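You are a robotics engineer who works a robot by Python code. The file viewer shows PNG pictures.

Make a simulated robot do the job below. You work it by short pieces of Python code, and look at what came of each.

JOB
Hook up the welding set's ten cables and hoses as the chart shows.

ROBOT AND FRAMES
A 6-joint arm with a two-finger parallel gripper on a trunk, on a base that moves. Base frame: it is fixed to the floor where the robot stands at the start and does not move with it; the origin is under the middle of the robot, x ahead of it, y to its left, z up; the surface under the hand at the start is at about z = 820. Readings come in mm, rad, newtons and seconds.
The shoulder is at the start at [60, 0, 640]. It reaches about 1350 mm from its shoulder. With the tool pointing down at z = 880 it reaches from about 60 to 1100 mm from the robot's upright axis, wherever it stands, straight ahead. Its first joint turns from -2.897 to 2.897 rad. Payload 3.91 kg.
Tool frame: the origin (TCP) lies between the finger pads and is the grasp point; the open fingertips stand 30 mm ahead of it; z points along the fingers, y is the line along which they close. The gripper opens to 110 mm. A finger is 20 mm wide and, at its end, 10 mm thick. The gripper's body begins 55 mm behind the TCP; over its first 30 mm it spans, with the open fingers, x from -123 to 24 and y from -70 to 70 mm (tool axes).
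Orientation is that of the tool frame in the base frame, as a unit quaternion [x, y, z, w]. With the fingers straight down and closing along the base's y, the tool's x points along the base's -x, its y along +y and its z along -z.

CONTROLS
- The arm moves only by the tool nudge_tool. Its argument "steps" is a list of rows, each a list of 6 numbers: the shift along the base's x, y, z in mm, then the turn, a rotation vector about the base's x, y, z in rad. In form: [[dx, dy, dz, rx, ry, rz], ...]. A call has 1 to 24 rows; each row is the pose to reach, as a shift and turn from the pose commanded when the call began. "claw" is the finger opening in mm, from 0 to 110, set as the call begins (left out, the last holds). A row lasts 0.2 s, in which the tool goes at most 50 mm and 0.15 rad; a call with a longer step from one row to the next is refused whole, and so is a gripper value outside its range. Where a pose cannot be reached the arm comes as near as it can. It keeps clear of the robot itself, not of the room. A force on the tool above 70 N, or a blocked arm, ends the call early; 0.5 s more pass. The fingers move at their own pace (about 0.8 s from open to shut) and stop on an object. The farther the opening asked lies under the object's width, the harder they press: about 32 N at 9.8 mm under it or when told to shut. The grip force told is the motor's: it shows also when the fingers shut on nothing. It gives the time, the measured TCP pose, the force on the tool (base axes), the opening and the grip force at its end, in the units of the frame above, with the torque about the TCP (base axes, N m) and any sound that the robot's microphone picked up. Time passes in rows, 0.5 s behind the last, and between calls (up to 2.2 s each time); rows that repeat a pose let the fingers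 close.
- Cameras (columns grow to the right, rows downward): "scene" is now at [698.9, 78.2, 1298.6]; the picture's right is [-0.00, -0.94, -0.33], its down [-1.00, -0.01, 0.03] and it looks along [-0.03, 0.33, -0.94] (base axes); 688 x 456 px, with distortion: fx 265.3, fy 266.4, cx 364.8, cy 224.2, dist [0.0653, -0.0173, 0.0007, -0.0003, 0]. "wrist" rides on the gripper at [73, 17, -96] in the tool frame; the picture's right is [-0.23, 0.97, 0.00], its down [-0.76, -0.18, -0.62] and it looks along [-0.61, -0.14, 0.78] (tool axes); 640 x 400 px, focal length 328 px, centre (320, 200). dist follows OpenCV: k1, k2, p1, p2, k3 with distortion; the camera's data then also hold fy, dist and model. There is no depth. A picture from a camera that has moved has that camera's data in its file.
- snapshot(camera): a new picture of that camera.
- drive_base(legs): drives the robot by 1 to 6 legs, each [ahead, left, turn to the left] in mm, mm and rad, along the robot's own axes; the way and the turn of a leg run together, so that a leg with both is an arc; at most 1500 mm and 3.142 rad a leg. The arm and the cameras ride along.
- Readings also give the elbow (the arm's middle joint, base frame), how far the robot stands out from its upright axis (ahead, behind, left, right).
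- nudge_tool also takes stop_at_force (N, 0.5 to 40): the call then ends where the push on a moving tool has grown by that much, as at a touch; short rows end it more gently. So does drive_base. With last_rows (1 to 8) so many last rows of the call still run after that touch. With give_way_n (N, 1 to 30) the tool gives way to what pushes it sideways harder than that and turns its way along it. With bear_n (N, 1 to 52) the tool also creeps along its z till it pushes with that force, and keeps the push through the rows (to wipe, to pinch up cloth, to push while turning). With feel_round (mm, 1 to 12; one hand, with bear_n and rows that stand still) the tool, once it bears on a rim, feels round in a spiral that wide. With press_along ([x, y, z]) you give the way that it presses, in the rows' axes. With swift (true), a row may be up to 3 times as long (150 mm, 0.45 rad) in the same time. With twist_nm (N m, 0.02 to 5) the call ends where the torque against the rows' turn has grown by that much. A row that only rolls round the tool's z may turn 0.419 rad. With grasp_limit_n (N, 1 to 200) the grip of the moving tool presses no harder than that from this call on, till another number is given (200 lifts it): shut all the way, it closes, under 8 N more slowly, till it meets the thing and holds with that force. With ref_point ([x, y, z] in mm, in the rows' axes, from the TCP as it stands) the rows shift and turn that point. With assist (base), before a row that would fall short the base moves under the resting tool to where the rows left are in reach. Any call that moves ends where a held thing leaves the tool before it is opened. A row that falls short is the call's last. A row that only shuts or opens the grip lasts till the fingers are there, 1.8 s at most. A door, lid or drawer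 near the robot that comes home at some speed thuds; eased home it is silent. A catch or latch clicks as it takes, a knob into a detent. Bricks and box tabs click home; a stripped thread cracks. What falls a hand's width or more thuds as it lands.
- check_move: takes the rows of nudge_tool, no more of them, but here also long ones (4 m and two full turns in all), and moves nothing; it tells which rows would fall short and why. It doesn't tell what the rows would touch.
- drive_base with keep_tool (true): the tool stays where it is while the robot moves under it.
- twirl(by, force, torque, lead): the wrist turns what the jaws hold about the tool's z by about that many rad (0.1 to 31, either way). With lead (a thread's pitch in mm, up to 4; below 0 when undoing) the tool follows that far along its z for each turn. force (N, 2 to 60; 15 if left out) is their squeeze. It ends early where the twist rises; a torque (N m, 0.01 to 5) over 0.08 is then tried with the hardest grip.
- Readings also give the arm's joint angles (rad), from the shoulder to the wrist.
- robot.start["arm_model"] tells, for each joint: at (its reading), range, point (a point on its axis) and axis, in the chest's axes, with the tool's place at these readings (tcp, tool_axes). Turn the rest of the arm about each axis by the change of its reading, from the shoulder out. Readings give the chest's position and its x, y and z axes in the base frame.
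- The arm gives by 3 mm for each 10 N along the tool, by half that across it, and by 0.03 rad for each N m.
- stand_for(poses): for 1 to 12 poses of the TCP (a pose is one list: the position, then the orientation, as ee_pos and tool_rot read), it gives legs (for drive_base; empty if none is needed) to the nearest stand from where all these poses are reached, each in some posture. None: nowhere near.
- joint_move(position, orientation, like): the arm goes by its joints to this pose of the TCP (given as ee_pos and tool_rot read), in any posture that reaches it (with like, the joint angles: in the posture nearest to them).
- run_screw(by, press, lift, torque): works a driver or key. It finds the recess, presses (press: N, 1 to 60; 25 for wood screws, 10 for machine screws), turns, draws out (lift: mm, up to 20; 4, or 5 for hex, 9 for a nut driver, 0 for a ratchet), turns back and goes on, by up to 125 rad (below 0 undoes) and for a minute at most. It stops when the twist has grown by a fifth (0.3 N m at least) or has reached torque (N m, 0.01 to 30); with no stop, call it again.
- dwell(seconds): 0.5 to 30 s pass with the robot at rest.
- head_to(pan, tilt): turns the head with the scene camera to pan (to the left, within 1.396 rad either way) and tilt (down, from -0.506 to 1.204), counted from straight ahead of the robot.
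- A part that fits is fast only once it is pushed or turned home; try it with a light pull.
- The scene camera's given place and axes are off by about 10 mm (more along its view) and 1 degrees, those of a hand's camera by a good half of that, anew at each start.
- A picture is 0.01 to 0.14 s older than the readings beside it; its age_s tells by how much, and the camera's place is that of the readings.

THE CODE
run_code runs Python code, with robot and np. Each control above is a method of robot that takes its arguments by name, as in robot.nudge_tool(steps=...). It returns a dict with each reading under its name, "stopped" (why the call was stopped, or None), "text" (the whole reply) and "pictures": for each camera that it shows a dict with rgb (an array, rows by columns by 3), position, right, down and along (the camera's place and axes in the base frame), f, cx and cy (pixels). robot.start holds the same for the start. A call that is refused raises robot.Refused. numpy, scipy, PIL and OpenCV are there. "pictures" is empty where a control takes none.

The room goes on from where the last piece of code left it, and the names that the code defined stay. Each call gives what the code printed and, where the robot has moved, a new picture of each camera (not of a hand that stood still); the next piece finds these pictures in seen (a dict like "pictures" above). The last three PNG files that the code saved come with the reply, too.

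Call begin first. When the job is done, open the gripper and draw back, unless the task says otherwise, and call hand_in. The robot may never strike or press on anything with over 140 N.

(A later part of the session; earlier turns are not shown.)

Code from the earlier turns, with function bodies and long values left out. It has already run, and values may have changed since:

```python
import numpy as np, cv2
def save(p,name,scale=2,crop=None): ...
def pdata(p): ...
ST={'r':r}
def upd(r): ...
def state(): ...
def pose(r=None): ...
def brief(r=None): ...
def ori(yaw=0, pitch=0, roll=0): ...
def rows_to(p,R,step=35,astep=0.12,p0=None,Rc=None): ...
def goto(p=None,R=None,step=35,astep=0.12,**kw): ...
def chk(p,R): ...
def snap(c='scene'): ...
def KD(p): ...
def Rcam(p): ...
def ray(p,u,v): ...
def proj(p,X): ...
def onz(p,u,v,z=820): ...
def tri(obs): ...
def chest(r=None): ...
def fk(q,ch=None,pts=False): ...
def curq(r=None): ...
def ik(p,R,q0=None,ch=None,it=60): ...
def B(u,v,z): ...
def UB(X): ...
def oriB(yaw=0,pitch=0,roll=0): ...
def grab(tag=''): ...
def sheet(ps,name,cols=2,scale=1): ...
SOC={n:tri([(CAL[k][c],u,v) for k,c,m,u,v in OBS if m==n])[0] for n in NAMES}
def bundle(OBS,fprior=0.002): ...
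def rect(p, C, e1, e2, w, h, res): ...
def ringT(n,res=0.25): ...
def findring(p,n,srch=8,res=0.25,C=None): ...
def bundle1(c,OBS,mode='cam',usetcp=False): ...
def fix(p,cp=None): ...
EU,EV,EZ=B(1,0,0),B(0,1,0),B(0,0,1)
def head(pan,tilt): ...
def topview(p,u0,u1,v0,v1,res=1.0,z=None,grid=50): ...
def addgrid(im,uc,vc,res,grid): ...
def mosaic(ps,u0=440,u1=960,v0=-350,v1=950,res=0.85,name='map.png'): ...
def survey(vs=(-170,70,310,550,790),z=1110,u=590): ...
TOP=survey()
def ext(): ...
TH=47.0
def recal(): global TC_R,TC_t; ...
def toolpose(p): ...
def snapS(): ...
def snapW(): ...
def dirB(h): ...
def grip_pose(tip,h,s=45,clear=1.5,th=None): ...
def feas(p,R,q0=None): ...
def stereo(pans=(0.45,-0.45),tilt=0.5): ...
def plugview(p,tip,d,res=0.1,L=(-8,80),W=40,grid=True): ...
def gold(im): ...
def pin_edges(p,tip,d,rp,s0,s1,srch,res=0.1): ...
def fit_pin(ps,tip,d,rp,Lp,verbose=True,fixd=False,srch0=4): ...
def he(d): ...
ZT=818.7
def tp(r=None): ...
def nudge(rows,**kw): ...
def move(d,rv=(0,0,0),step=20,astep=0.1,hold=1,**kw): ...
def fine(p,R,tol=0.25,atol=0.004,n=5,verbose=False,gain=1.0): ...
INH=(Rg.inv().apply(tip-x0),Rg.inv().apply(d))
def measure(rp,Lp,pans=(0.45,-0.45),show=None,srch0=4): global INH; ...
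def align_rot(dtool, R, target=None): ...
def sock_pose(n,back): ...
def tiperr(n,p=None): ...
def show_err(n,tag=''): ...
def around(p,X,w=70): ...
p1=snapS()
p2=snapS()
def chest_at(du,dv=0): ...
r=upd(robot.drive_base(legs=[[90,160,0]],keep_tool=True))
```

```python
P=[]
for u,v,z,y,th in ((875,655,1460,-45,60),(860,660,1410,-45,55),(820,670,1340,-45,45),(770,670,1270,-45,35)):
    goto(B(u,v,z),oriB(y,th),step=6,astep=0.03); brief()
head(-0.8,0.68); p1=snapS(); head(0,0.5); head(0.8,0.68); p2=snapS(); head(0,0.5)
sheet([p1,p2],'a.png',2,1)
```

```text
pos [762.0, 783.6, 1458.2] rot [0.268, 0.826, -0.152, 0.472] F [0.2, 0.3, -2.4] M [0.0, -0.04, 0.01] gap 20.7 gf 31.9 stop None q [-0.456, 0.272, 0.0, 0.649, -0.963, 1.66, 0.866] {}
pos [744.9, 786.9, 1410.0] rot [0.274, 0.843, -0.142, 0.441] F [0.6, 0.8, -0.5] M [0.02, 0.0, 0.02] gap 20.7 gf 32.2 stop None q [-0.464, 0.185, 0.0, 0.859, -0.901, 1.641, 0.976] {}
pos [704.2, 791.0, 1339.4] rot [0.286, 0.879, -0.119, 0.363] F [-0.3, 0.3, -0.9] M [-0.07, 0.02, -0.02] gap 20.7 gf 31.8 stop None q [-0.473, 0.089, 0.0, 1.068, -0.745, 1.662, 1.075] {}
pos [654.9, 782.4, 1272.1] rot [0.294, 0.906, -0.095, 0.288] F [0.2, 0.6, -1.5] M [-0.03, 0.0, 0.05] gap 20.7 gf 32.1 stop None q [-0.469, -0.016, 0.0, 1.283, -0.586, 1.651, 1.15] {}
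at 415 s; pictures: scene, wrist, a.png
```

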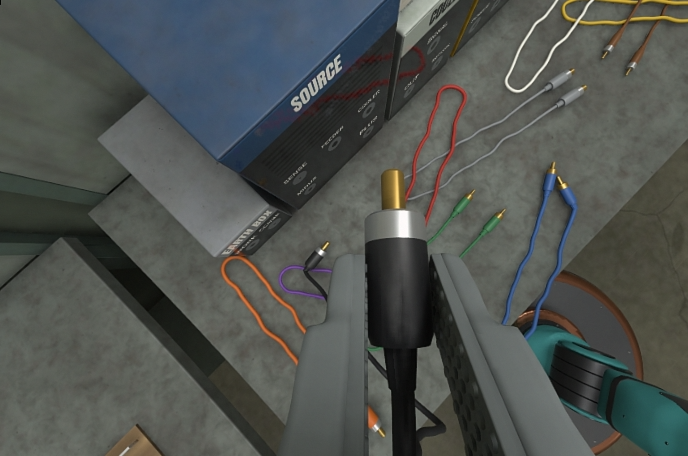

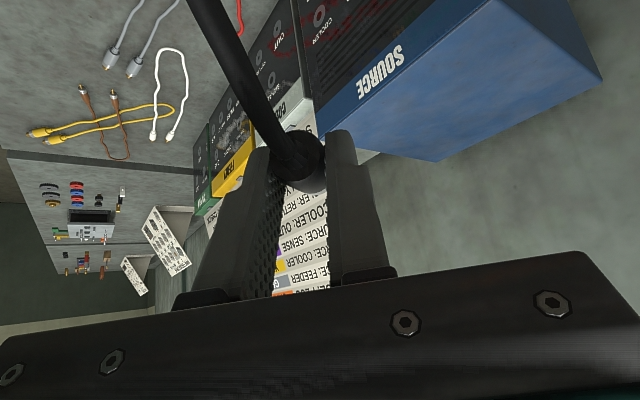

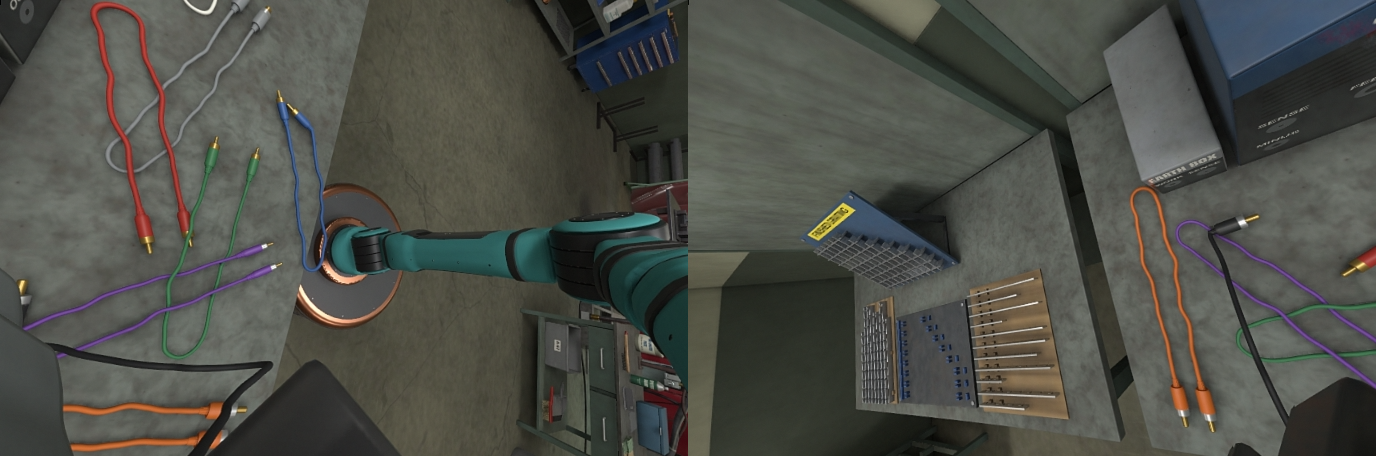

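```python
for u,v,z,y,th in ((760,660,1180,-35,33),(770,655,1090,-20,33),(790,652,1010,-5,35)):
    goto(B(u,v,z),oriB(y,th),step=6,astep=0.03); brief()
head(-0.8,0.68); p1=snapS(); head(0,0.5); head(0.8,0.68); p2=snapS(); head(0,0.5)
sheet([p1,p2],'a.png',2,1)
```

```text
pos [648.1, 771.1, 1179.2] rot [0.218, 0.934, -0.061, 0.275] F [-0.1, -0.7, -1.6] M [-0.02, -0.04, 0.03] gap 20.7 gf 32.5 stop None q [-0.429, -0.108, 0.0, 1.546, -0.494, 1.412, 1.065] {}
pos [656.8, 767.8, 1089.5] rot [0.091, 0.955, -0.029, 0.282] F [0.4, -0.2, -0.9] M [0.0, -0.01, -0.01] gap 20.7 gf 31.9 stop None q [-0.38, -0.154, 0.0, 1.754, -0.422, 1.131, 0.841] {}
pos [675.7, 766.5, 1011.6] rot [-0.035, 0.953, 0.013, 0.302] F [0.6, -0.2, -1.3] M [0.02, -0.03, -0.02] gap 20.7 gf 31.5 stop None q [-0.316, -0.164, 0.0, 1.915, -0.312, 0.836, 0.555] {}
at 434 s; pictures: scene, wrist, a.png
```

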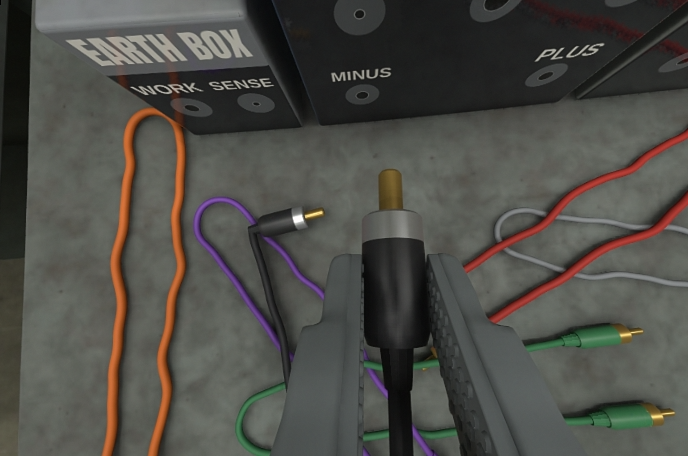

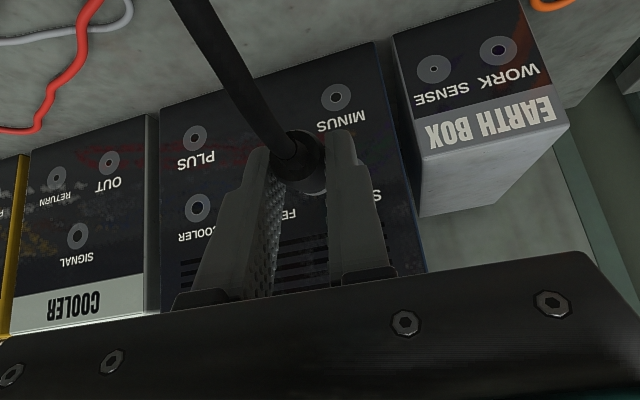

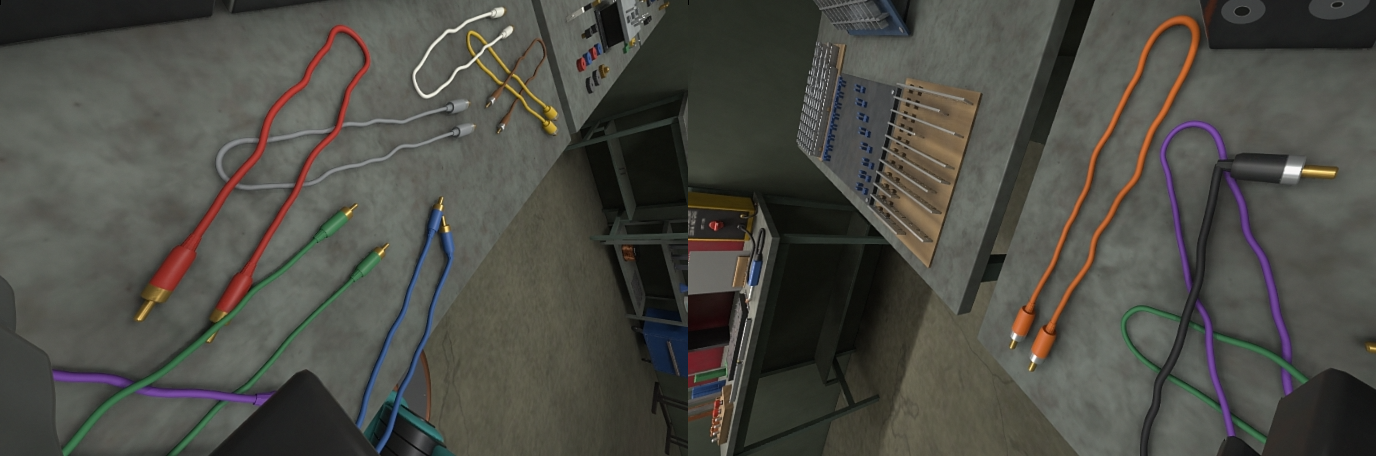

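```python
def meas(n,rp,Lp,pans=(0.35,-0.45),show=None,tag=''):
    global INH
    ps=stereo(pans); x,R=toolpose(ps[-1])
    f=fit_pin(ps,x+R.apply(INH[0]),R.apply(INH[1]),rp,Lp,verbose=False,srch0=4)
    ST['ps']=ps
    if f is None:
        sheet(ps,'a.png',3,0.7); raise RuntimeError('no pin')
    t,dd=f; INH=(R.inv().apply(t-x),R.inv().apply(dd))
    if show: sheet([plugview(p,t,dd,0.15,L=(-8,40),W=36) for p in ps],show,3,1)
    e=UB(t-SOC[n]); print(tag,n,'tip-sock',e.round(2),'ang %.1f %.1f'%he(dd),'inhand',INH[0].round(1),'F',UB(ST['r']['wrist_force']).round(1))
    return e,dd
p,R=sock_pose('MINUS',70); goto(p+[0,0,30],R,step=8,astep=0.03)
p,R=sock_pose('MINUS',25); goto(p,R,step=8)
X,sc=findring(fix(snapS()),'MINUS',5); print('ring check',UB(X-SOC['MINUS']),sc)
e,dd=meas('MINUS',4.35,18,show='a.png')
for d_ in ([0,0.4,0],[0,0.4,0],[0,0,0.4],[0,0,0.4],[3,0,0],[3,0,0]):
    move(B(*d_),hold=2); meas('MINUS',4.35,18,tag=str(d_))
```

```text
ring check [-0.     0.043 -0.115] 0.9324857592582703
 MINUS tip-sock [-27.31  -1.29   1.55] ang -0.4 0.4 inhand [-27.3   1.   55.2] F [-0.1  0.2 -0.8]
[0, 0.4, 0] MINUS tip-sock [-26.31  -0.9    1.88] ang -0.3 0.0 inhand [-27.2   1.   55.4] F [-0.6  0.5 -0.7]
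[0, 0.4, 0] MINUS tip-sock [-26.45  -0.89   2.08] ang -0.3 0.9 inhand [-27.3   0.6  55.2] F [-0.4 -0.1 -0.3]
[0, 0, 0.4] MINUS tip-sock [-26.4   -0.89   2.06] ang -0.3 0.7 inhand [-27.3   0.6  55.2] F [ 0.2  0.3 -1.3]
[0, 0, 0.4] MINUS tip-sock [-26.47  -0.5    2.54] ang -0.4 0.6 inhand [-27.3   0.9  55.2] F [-0.1  0.  -0.6]
[3, 0, 0] MINUS tip-sock [-23.7   -0.66   3.58] ang -0.5 2.0 inhand [-27.4   0.6  55. ] F [-0.5  0.3 -1.1]
[3, 0, 0] MINUS tip-sock [-19.81  -0.74   3.38] ang -0.3 1.8 inhand [-27.4   0.6  55. ] F [-0.1 -0.4 -0.4]
at 471 s; pictures: scene, wrist, a.png
```

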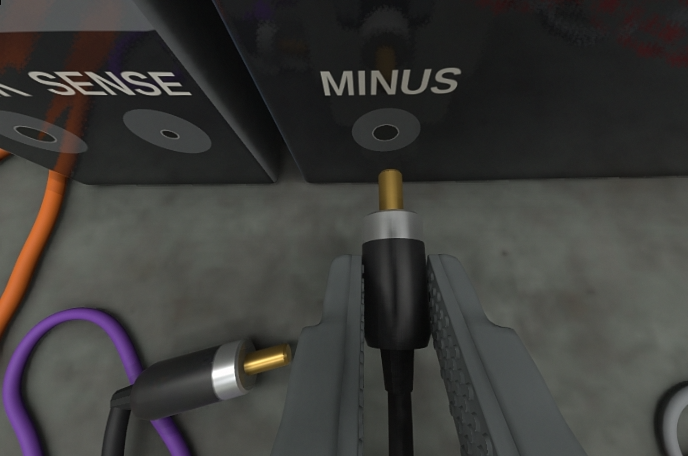

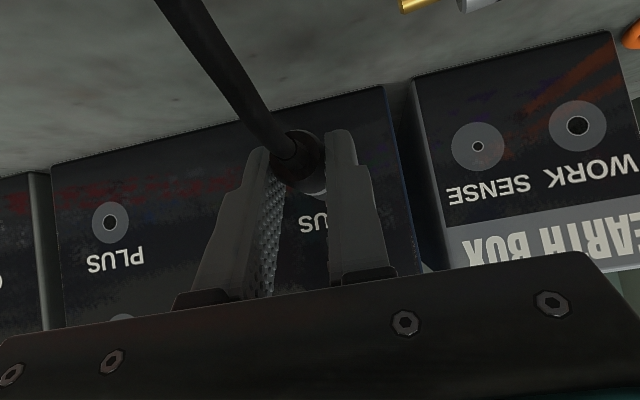

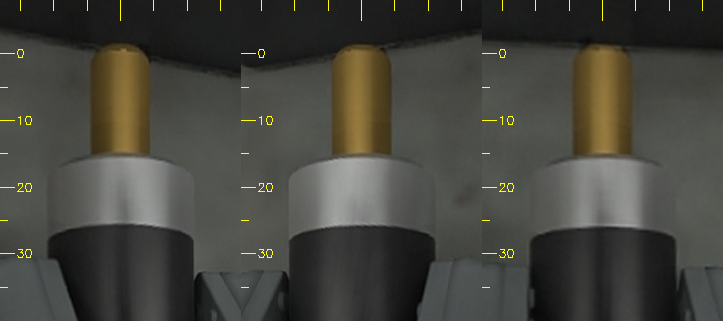

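```python
INH=(INH[0],np.array([-0.685,0.005,0.729])/np.linalg.norm([-0.685,0.005,0.729]))
def meas(n,rp,Lp,pans=(0.35,-0.45),show=None,tag='',fixd=True):
    global INH
    ps=stereo(pans); x,R=toolpose(ps[-1])
    f=fit_pin(ps,x+R.apply(INH[0]),R.apply(INH[1]),rp,Lp,verbose=False,srch0=4,fixd=fixd)
    ST['ps']=ps
    if f is None:
        sheet(ps,'a.png',3,0.7); raise RuntimeError('no pin')
    t,dd=f; INH=(R.inv().apply(t-x),INH[1] if fixd else R.inv().apply(dd))
    if show: sheet([plugview(p,t,dd,0.15,L=(-8,40),W=36) for p in ps],show,3,1)
    e=UB(t-SOC[n]); print(tag,n,'tip-sock',e.round(2),'ang %.1f %.1f'%he(dd),'inhand',INH[0].round(1),'F',UB(ST['r']['wrist_force']).round(1))
    return e,dd
def servo(n,rp,Lp,back=4,tol=0.35,it=6,e=None):
    if e is None: e,dd=meas(n,rp,Lp)
    for i in range(it):
        if np.hypot(e[1],e[2])<tol and abs(e[0]+back)<1.5: break
        g=1.0 if np.hypot(e[1],e[2])>1.2 else 0.8
        du=-back-e[0]; du=du if abs(du)>1.2 else 0
        move(B(du,-g*e[1],-g*e[2]),step=4,hold=2); e,dd=meas(n,rp,Lp)
    return e
e=servo('MINUS',4.35,18)
def push(du,F,step=1.0,**kw):
    x0=np.array(ST['r']['ee_pos']); r=move(EU*du,step=step,hold=0,stop_at_force=F,**kw)
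    print('moved',UB(np.array(r['ee_pos'])-x0).round(1),'F',UB(r['wrist_force']).round(1),'M',UB(r['moment']).round(2),[l for l in r['text'].split('\n') if 'sound' in l or 'click' in l or 'hear' in l]); return r
r=push(12,6)
```

```text
MINUS tip-sock [-19.79  -0.82   3.24] ang -0.2 -0.2 inhand [-27.3   1.   55.1] F [-0.4  0.8 -0.6]
 MINUS tip-sock [-6.28  0.05 -1.28] ang -0.2 -0.2 inhand [-27.    1.1  54.9] F [ 0.1 -0.8 -1.3]
 MINUS tip-sock [-3.01  0.84  0.7 ] ang -0.1 -0.2 inhand [-27.3   0.6  55.2] F [-0.7 -1.4 -0.1]
 MINUS tip-sock [-2.07  0.28  0.06] ang -0.1 -0.2 inhand [-27.2   0.6  55.3] F [-0.1  0.9 -0.7]
 MINUS tip-sock [-4.48 -1.2   0.73] ang -0.1 -0.2 inhand [-27.1   0.6  55. ] F [-0.5  0.2 -0.4]
 MINUS tip-sock [-4.89 -0.01 -0.57] ang -0.1 -0.2 inhand [-26.8   0.7  55. ] F [-1.   0.2 -0.1]
 MINUS tip-sock [-4.94 -0.03 -0.5 ] ang -0.1 -0.2 inhand [-26.9   0.6  54.9] F [-0.2  0.2 -1.1]
moved [10.5 -0.4  0.1] F [-3.3  1.1  0.4] M [0.01 0.02 0.01] []
at 507 s; pictures: scene, wrist
```

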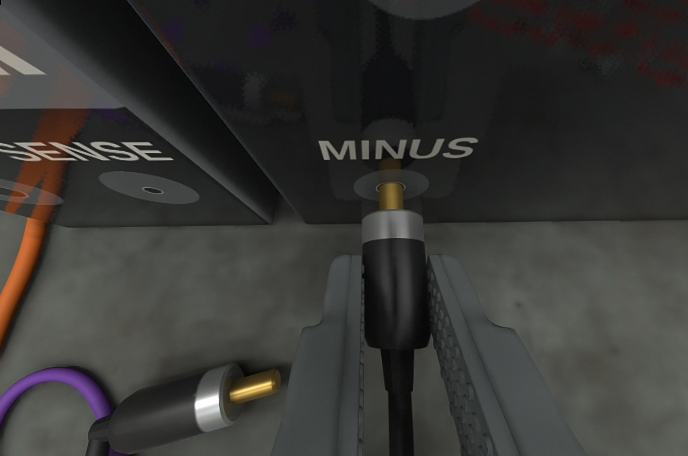

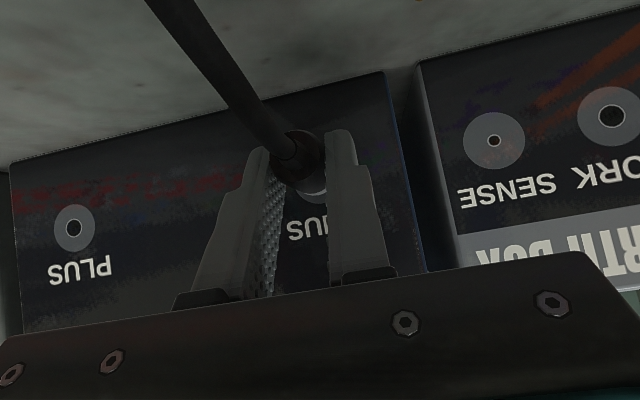

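```python
def depth(n):
    x,R=toolpose(snapS()); return UB(x+R.apply(INH[0])-SOC[n])
for i in range(9):
    r=push(2,14,step=0.5); print('  depth',depth('MINUS').round(1))
    if r['stopped'] or UB(r['wrist_force'])[0]<-22: break
print(r['text'])
```

```text
moved [2.7 0.6 0.8] F [-2.6  1.2  0.8] M [0.02 0.06 0.08] []
  depth [8.7 0.1 0.1]
moved [2.8 0.7 0.3] F [-3.6  2.  -0.5] M [0.04 0.04 0.05] []
  depth [10.8  0.1  0.1]
moved [-0.2 -1.7 -0.2] F [-6.3  0.7  0. ] M [0.02 0.09 0.04] []
  depth [11.9  0.1  0.1]
moved [ 0.7  1.2 -0.2] F [-8.4  1.5 -0.5] M [0.02 0.14 0.05] []
  depth [12.6  0.1  0.2]
moved [1.8 0.7 0.2] F [-12.    0.7  -1.2] M [0.03 0.24 0.05] []
  depth [13.6  0.1  0.1]
moved [ 1.9 -1.4  1. ] F [-9.  -0.9 -0.2] M [-0.04  0.19 -0.03] []
  depth [16.2  0.1  0.1]
moved [ 2.  -0.1 -0.8] F [-14.   -1.7   0.1] M [-0.07  0.21 -0.05] ['heard: snap']
  depth [18.1  0.1  0.1]
moved [-0.  -0.1  0. ] F [-16.2  -0.6   2.4] M [-0.08  0.2   0.05] []
  depth [18.1  0.1  0.1]
moved [ 0.1 -0.   0.3] F [-23.6  -1.9   1.1] M [-0.07  0.35  0.02] []
  depth [18.1  0.1  0.1]
clock: 518.7
ee_pos: [787.3, 784.9, 887.1]
tool_rot: [-0.068, 0.917, 0.03, 0.391]
wrist_force: [-23.0, -5.6, 1.1]
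moment: [-0.12, 0.34, 0.02]
finger_gap: 20.7
gripper_force: 31.5
joint angles: [-0.255, 0.03, 0.0, 2.0, -0.557, 0.375, 0.719]
elbow: [175.9, 553.6, 1229.2]
joints allow a turn about the tool's z of: [2.269, -3.665]
robot x, y, heading: [57.6, 519.0, 0.168]
stands out: [797.0, 305.0, 305.0, 305.0]
chest position: [117.0, 527.2, 639.9]
chest axes: [[0.9858, 0.1681, -0.0012], [-0.1681, 0.9858, -0.0004], [0.0011, 0.0006, 1.0]]
head pan, tilt: [0.002, 0.501]
at 519 s; pictures: scene, wrist
```

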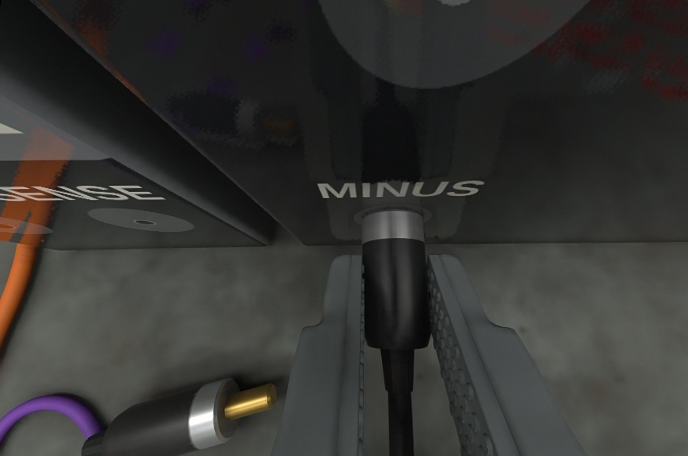

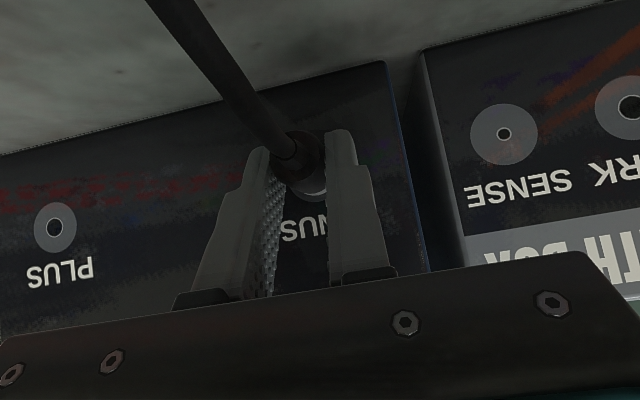

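```python
def Fm():
    r=nudge([[0]*6]*3); return UB(r.get('mean force',r['wrist_force']))
def relax_pull(n,pull=3.0):
    d0=depth(n)[0]; F=Fm()
    for i in range(12):
        if F[0]>pull: break
        move(-EU*np.clip((pull+0.5-F[0])*0.15,0.4,2.5),hold=0); F=Fm(); print('  F',F.round(1),'depth',depth(n).round(1),end=';')
    d1=depth(n)[0]; print(); print('pull',F[0].round(1),'depth before/after',d0.round(1),d1.round(1))
    move(EU*max(0,F[0])*0.25,hold=1)
    return d0,d1
relax_pull('MINUS'); print(Fm(),depth('MINUS'))
def release(gap,up=60):
    nudge([[0]*6]*4,claw=gap)
    z=pose()[1].apply([0,0,1]); move(-z*20+[0,0,8],step=5,hold=0); move(-z*30+[0,0,up],step=15)
release(32); brief()
```

```text
F [-17.5  -1.5   3.2] depth [18.1  0.1  0.1];  F [-7.3 -1.1  3. ] depth [18.1  0.1  0.1];  F [-3.8 -1.1  2.9] depth [18.1  0.1  0.1];  F [-0.4 -0.6  2.5] depth [18.   0.1  0.1];  F [ 0.1 -1.1  1.2] depth [18.1  0.1  0.2];  F [ 4.2 -1.4  1.4] depth [18.1  0.1  0.1];
pull 4.2 depth before/after 18.1 18.1
[ 0.894 -1.317  1.29 ] [18.008  0.116  0.108]
pos [752.7, 777.3, 987.1] rot [-0.067, 0.915, 0.031, 0.396] F [0.9, 0.5, -1.0] M [0.03, 0.01, 0.0] gap 31.7 gf 0.0 stop None q [-0.271, -0.084, 0.0, 1.932, -0.424, 0.532, 0.576] {}
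at 531 s; pictures: scene, wrist
```

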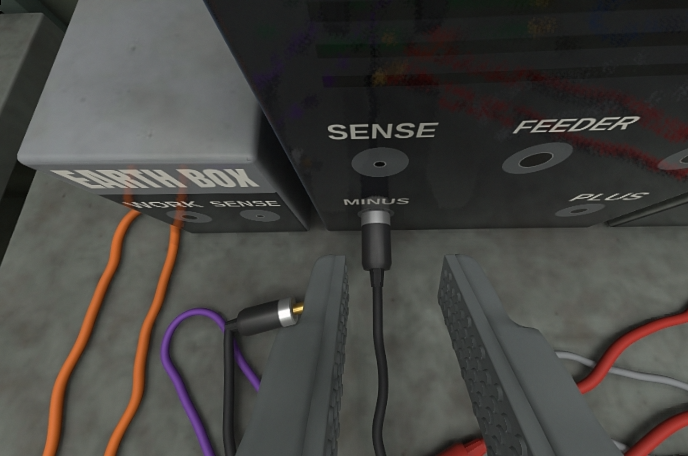

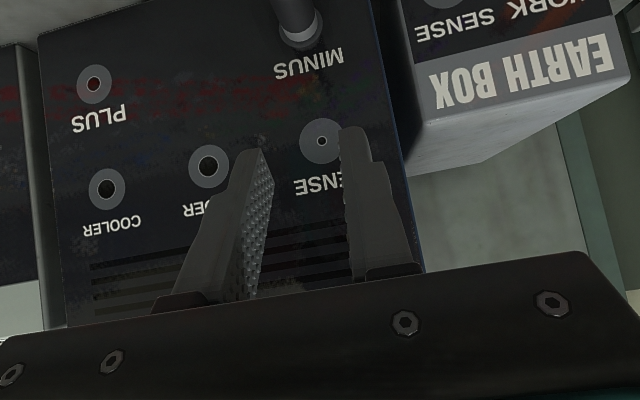

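```python
def look(vs,z=1110,u=590,name='map.png',v0=None,v1=None,res=None):
    global TOP
    x=UB(pose()[0])
    if x[0]>720 or x[2]<1000: goto(B(min(x[0],720),x[1],max(x[2],1030)),step=25)
    ps=[]
    if abs(x[1]-vs[0])>abs(x[1]-vs[-1]): vs=vs[::-1]
    for v in vs:
        goto(B(u,v,z),oriB(0,0)); head(0,0); ps.append(snapS())
    TOP=ps; v0=min(vs)-230 if v0 is None else v0; v1=max(vs)+230 if v1 is None else v1
    res=res or max(0.55,(v1-v0)/1450)
    mosaic(ps,440,960,v0,v1,res,name)
look([720,480])
```

```text
at 539 s; pictures: scene, wrist, map.png
```

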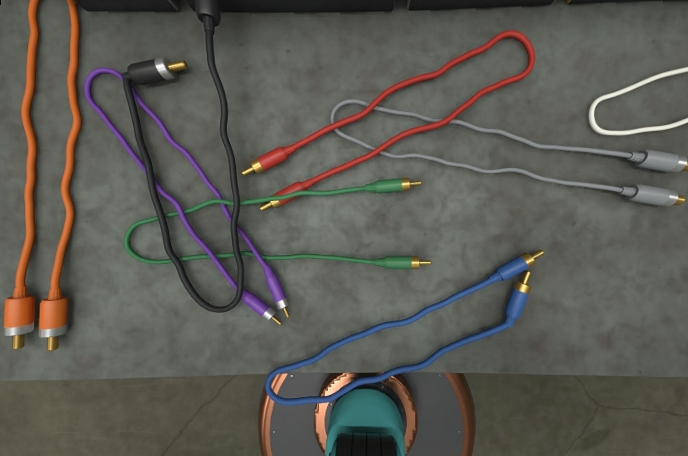

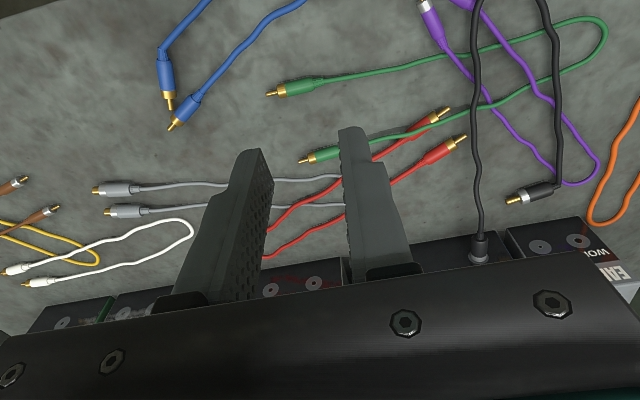

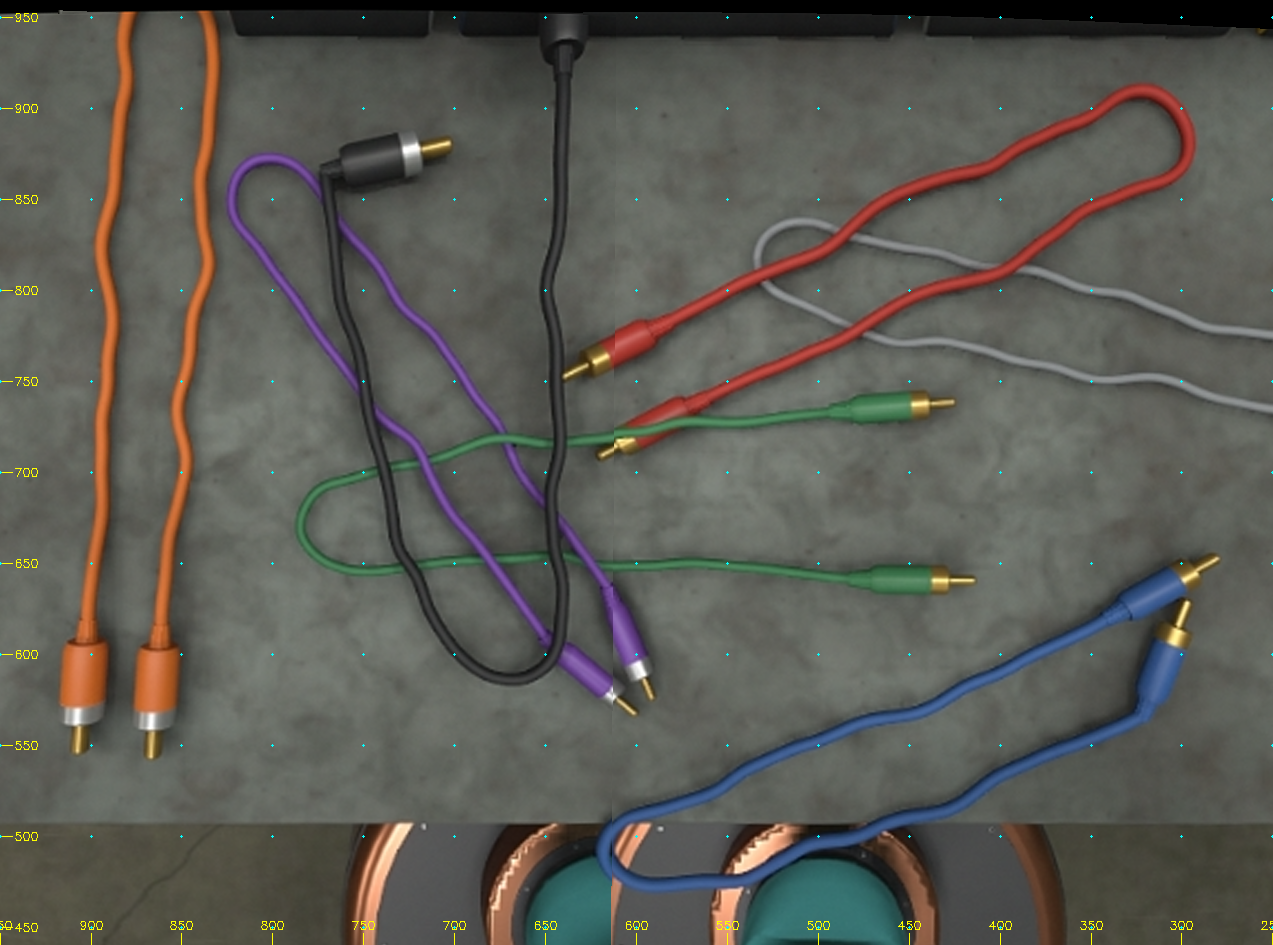

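```python
DIM=dict(black=(4.35,18,11),orange=(4.35,18,11))
YOFF=1.4
def grip_pose(tip,h,s=45,clear=1.5,th=None):
    th=TH if th is None else th
    d=dirB(h); a=np.radians(th); R=oriB(h,th)
    G=B(tip[0],tip[1],0)-s*d
    p=G-d*(30*np.sin(a)-10*np.cos(a)); p[2]=ZT+clear+30*np.cos(a)+10*np.sin(a)
    return p-R.apply([0,YOFF,0]),R
def hover(col,tip,h,pans=(0.35,-0.45),gap=None,hz=50,via=130,s=46):
    global PL
    rp,Lp,rb=DIM[col]; gap=gap or 2*rb+10
    p,R=grip_pose(tip,h,s); ok,q=feas(p,R); ok2,q2=feas(p+[0,0,via],R); print('feasible',ok,q.round(2),ok2,q2.round(2))
    if not (ok and ok2): raise RuntimeError('reach')
    head(0,0.5)
    if via: goto(p+[0,0,via],R,claw=gap)
    goto(p+[0,0,hz],R,step=20,claw=gap)
    ps=stereo(pans); ST['ps']=ps
    f=fit_pin(ps,B(tip[0],tip[1],ZT+rb),dirB(h),rp,Lp,srch0=5)
    if f is None: sheet(ps,'a.png',3,0.7); raise RuntimeError('no pin')
    PL=dict(col=col,tip=f[0],d=f[1],s=s); sheet([plugview(p,f[0],f[1],0.2,W=44) for p in ps],'a.png',3,1)
goto(B(700,760,1050),oriB(-80,TH))
hover('black',(879,701),-80,pans=(-0.25,-0.5))
```

```text
feasible True [-0.55  0.35  1.66 -0.74  1.53  2.15] True [-0.55  0.3   1.5  -0.75  1.69  2.  ]
pin tip [877.7  702.18 830.23] head -78.3 elev 6.1 res 0.06 w [8.65, 8.7, 8.63] n [26, 25, 21]
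at 550 s; pictures: scene, wrist, a.png
```

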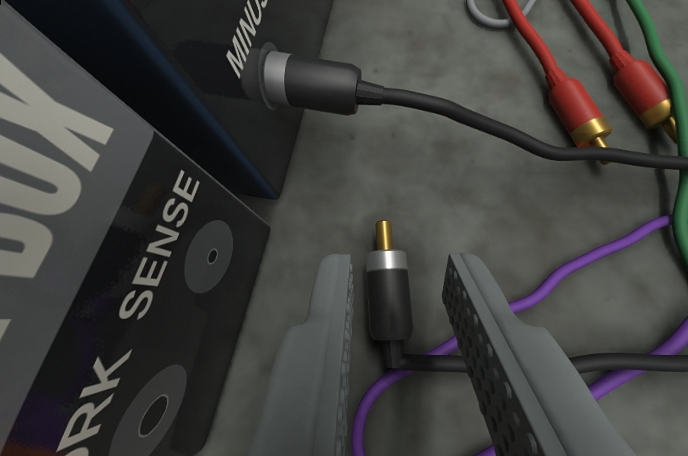

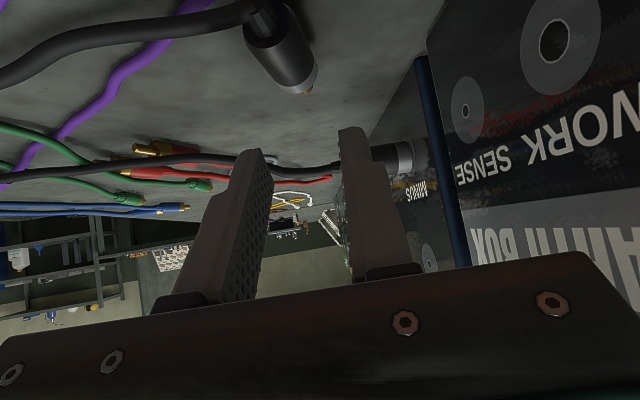

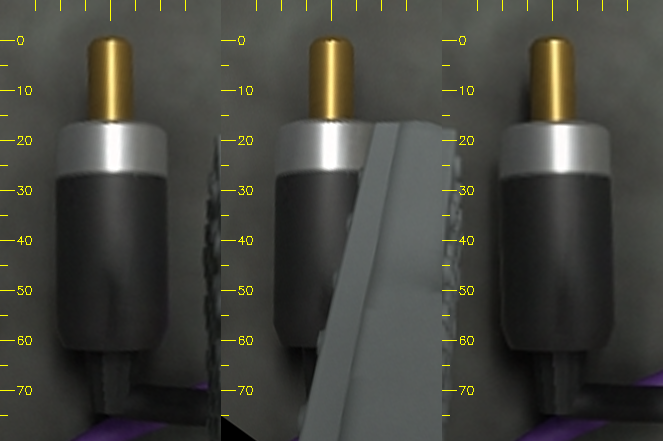

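```python
def grasp(th=None,h=None,back=0.6):
    global INH
    tb=UB(PL['tip']); h=he(PL['d'])[0] if h is None else h
    p,R=grip_pose(tb,h,PL['s'],0,th)
    fine(p+[0,0,27],R,tol=0.8,atol=0.01,n=2)
    x,_=toolpose(snapS())
    r=move([0,0,p[2]-4-x[2]],step=2,hold=0,stop_at_force=3)
    x,Rx=toolpose(snapS()); print('touch dz',(x[2]-p[2]).round(1),'lateral',Rx.inv().apply(x-p)[1].round(1),'F',r['wrist_force'])
    if x[2]-p[2]>4: raise RuntimeError('touched early')
    if r['wrist_force'][2]>0.8: move([0,0,back],hold=0)
    r=nudge([[0]*6]*6,claw=0); print('gap',r['finger_gap'],'gf',r['gripper_force'],'F',r['wrist_force'])
    x,Rx=toolpose(snapS()); t=Rx.inv().apply(PL['tip']-x); t[1]=YOFF
    INH=(t,np.array([-np.cos(np.radians(th or TH)),0,np.sin(np.radians(th or TH))]))
    print('expected in hand',INH[0].round(1),INH[1].round(3))
def inhand(pans=(0.35,-0.45),show='a.png'):
    rp,Lp,rb=DIM[PL['col']]; return measure(rp,Lp,pans,show)
grasp()
move(B(-15,0,25),step=8); move(B(-30,10,25),step=10); brief()
```

```text
STOPPED: stopped in row 16: the force on the tool changed by as much as was asked; the commanded pose now lies on the row's line, as far along as the tool got
touch dz 1.8 lateral -0.5 F [-0.5, 1.2, 2.5]
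gap 20.7 gf 31.6 F [-0.2, -0.2, 0.1]
expected in hand [-29.1   1.4  58.2] [-0.682  0.     0.731]
pos [686.7, 893.1, 898.6] rot [0.52, 0.757, -0.224, 0.327] F [0.3, 0.8, -0.3] M [-0.01, 0.02, 0.01] gap 20.7 gf 32.0 stop None q [-0.607, 0.253, 0.0, 1.698, -0.731, 1.583, 2.124] {}
at 561 s; pictures: scene, wrist
```

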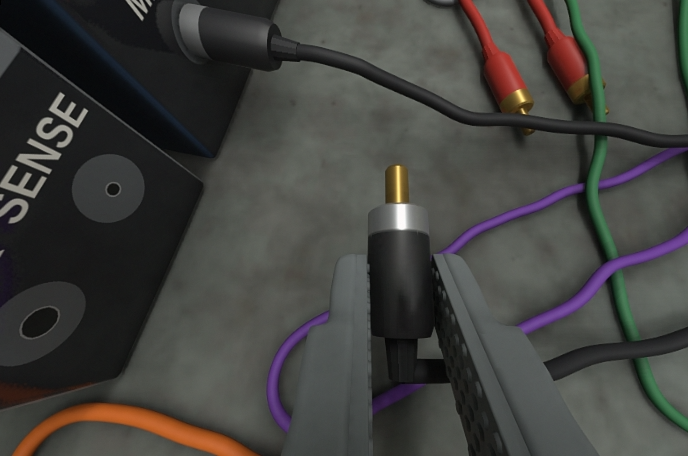

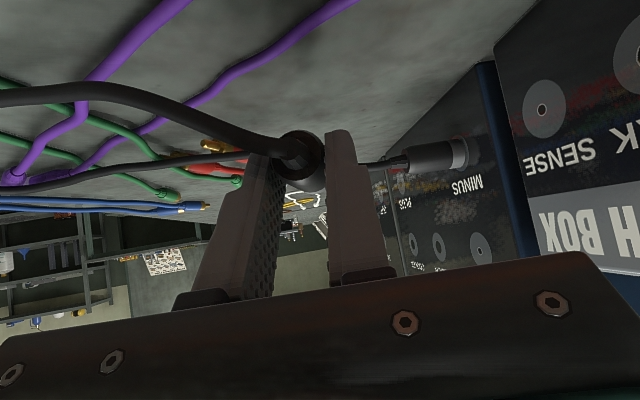

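```python
def preinsert(n,back=75,up=20):
    p,R=sock_pose(n,back); ok,q=feas(p,R); print('feasible',ok,q.round(2))
    if not ok: raise RuntimeError('reach')
    goto(p+[0,0,up],R,step=8,astep=0.04); brief()
def approach(n,tol=0.55,it=5):
    rp,Lp,rb=DIM[PL['col']]
    p,R=sock_pose(n,45); goto(p,R,step=8,astep=0.04)
    p,R=sock_pose(n,14); fine(p,R,tol=1.2,atol=0.012,n=2)
    return servo(n,rp,Lp,back=4,tol=tol,it=it)
preinsert('WORK',85); inhand()
```

```text
feasible True [-0.56 -0.04  2.08 -0.88  0.54  1.22]
pos [659.8, 905.9, 910.9] rot [-0.071, 0.914, 0.033, 0.397] F [0.6, 0.0, -1.2] M [-0.02, 0.03, 0.03] gap 20.7 gf 32.7 stop None q [-0.565, -0.059, 0.0, 2.053, -0.824, 0.572, 1.159] {}
pin tip [855.38 790.87 891.46] head -1.1 elev 0.4 res 0.05 w [8.77, 8.68, 8.63] n [20, 20, 20]
in hand [-27.26   0.05  57.55] [-0.687 -0.015  0.727]
at 572 s; pictures: scene, wrist, a.png
```

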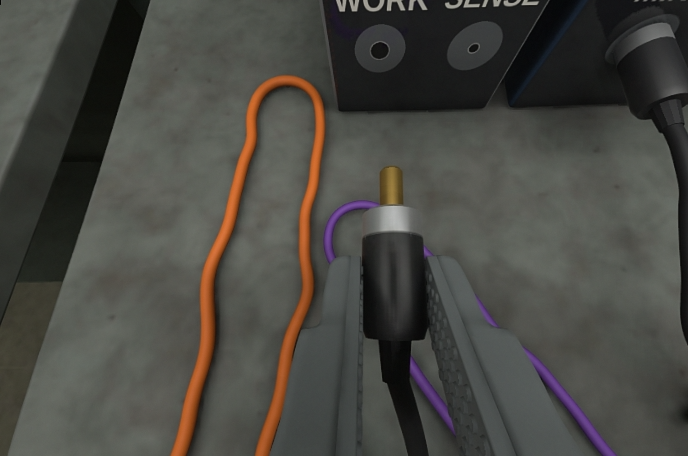

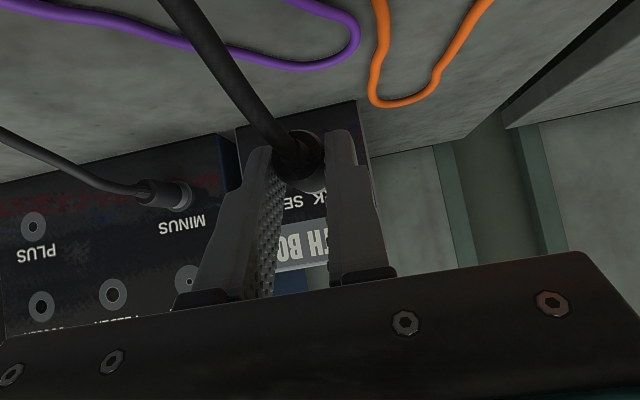

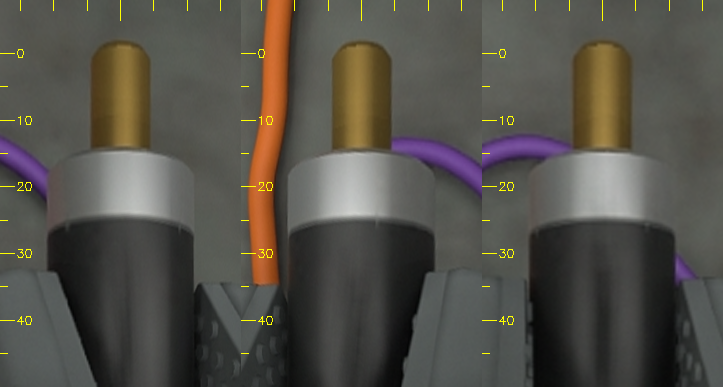

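```python
def heard(r): return [l for l in r['text'].split('\n') if l.startswith('heard')]
def enter(n,F=5):
    d0=depth(n); r=move(EU*(6-d0[0]),step=0.8,hold=0,stop_at_force=F); d1=depth(n)
    print('enter: depth',d1.round(1),'F',UB(r['wrist_force']).round(1),heard(r)); return d1
def seat(n,Fmax=24,step=2.0):
    Lp=DIM[PL['col']][1]; snapd=False; log=[]
    for i in range(16):
        r=move(EU*step,step=0.6,hold=0,stop_at_force=15); d=depth(n); F=UB(r['wrist_force']); hh=heard(r); log.append(f'{d[0]:.1f}/{-F[0]:.0f}N{hh if hh else ""}')
        snapd|=any('snap' in h or 'click' in h for h in hh)
        if -F[0]>Fmax or (snapd and -F[0]>13): break
    print('seat',' '.join(log),'lat',d[1:].round(1),'F',F.round(1)); return snapd,d[0]
def relax_pull(n,pull=3.0):
    d0=depth(n)[0]; F=Fm()
    for i in range(14):
        if F[0]>pull: break
        move(-EU*np.clip((pull+0.5-F[0])*0.17,0.4,2.5),hold=0); F=Fm()
    d1=depth(n)[0]; print('pull',F.round(1),'depth before/after',d0.round(1),d1.round(1))
    move(EU*max(0,F[0])*0.25,hold=1)
    return d0,d1
DONE={'MINUS':'black'}
def finish(n,gap=None):
    d=enter(n)
    if d[0]<2.5: print('NOT ENTERED'); return False
    ok,dp=seat(n)
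    if not ok: print('NO SNAP'); return False
    d0,d1=relax_pull(n)
    if d0-d1>0.8: print('PULLED OUT'); return False
    release(gap or 2*DIM[PL['col']][2]+9); DONE[n]=PL['col']; print('done',DONE); return True
approach('WORK'); finish('WORK')
```

```text
WORK tip-sock [-14.71   0.42   0.54] ang 0.1 0.0 inhand [-27.7  -0.3  57.5] F [-0.2 -0.3 -1.4]
 WORK tip-sock [-3.77 -1.48  0.25] ang 0.1 0.0 inhand [-27.7  -0.4  57.7] F [-0.4  0.3 -0.7]
 WORK tip-sock [-3.93  0.32  0.6 ] ang 0.1 -0.0 inhand [-27.7   0.1  57.7] F [-0.4 -0.4 -1.4]
 WORK tip-sock [-3.98  0.27 -0.23] ang 0.0 0.0 inhand [-27.6   0.3  57.7] F [ 0.2 -0.2 -0.9]
enter: depth [ 5.7  0.3 -0. ] F [-1.6 -2.7  1.6] []
seat 7.2/4N 9.8/3N 12.2/5N 12.7/7N 13.6/10N 14.8/14N 17.9/9N['heard: snap'] 18.8/14N lat [ 0.2 -0.1] F [-13.8  -0.5   0.4]
pull [ 3.1  1.5 -1.1] depth before/after 18.8 18.8
done {'MINUS': 'black', 'WORK': 'black'}
at 614 s; pictures: scene, wrist
```

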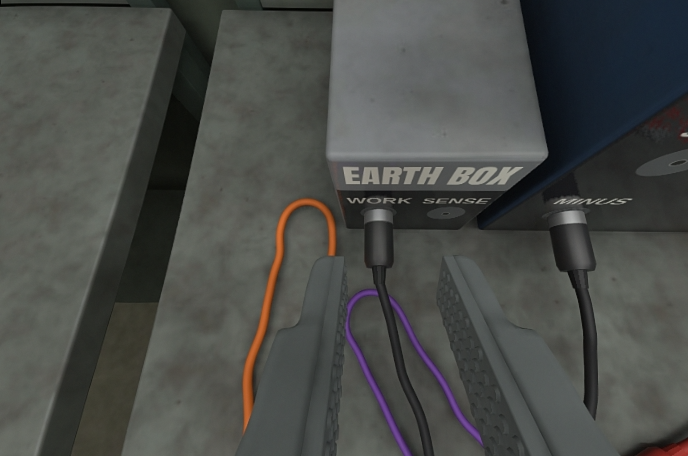

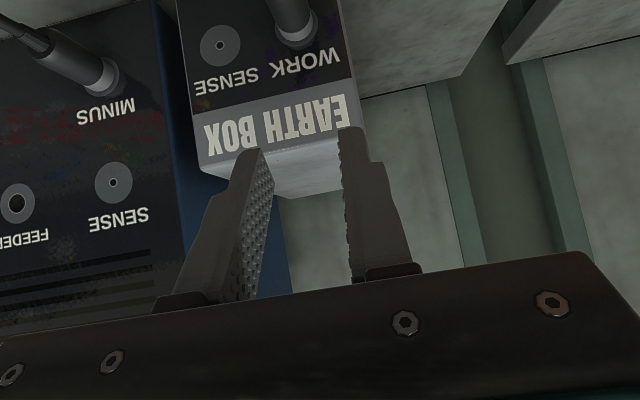

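```python
X,sc=findring(fix(snapS()),'eSENSE',5); print('earth box check',None if X is None else UB(X-SOC['eSENSE']),sc)
look([400,150,-100],v0=-330,v1=660)
def zoomtop(u,v,w=120,res=0.25,z=None):
    c=[np.hypot(*(UB(fix(p)['position'])[:2]-[u,v])) for p in TOP]; p=TOP[int(np.argmin(c))]
    return topview(p,u-w/2,u+w/2,v-w/2,v+w/2,res,z=z or ZT+9,grid=20)[0]
sheet([zoomtop(733,160),zoomtop(848,-100),zoomtop(705,20),zoomtop(600,-190),zoomtop(615,310),zoomtop(690,450,140,0.292)],'a.png',3,1)
```

```text
earth box check [0.    0.101 0.358] 0.9331081509590149
at 626 s; pictures: scene, wrist, map.png, a.png
```

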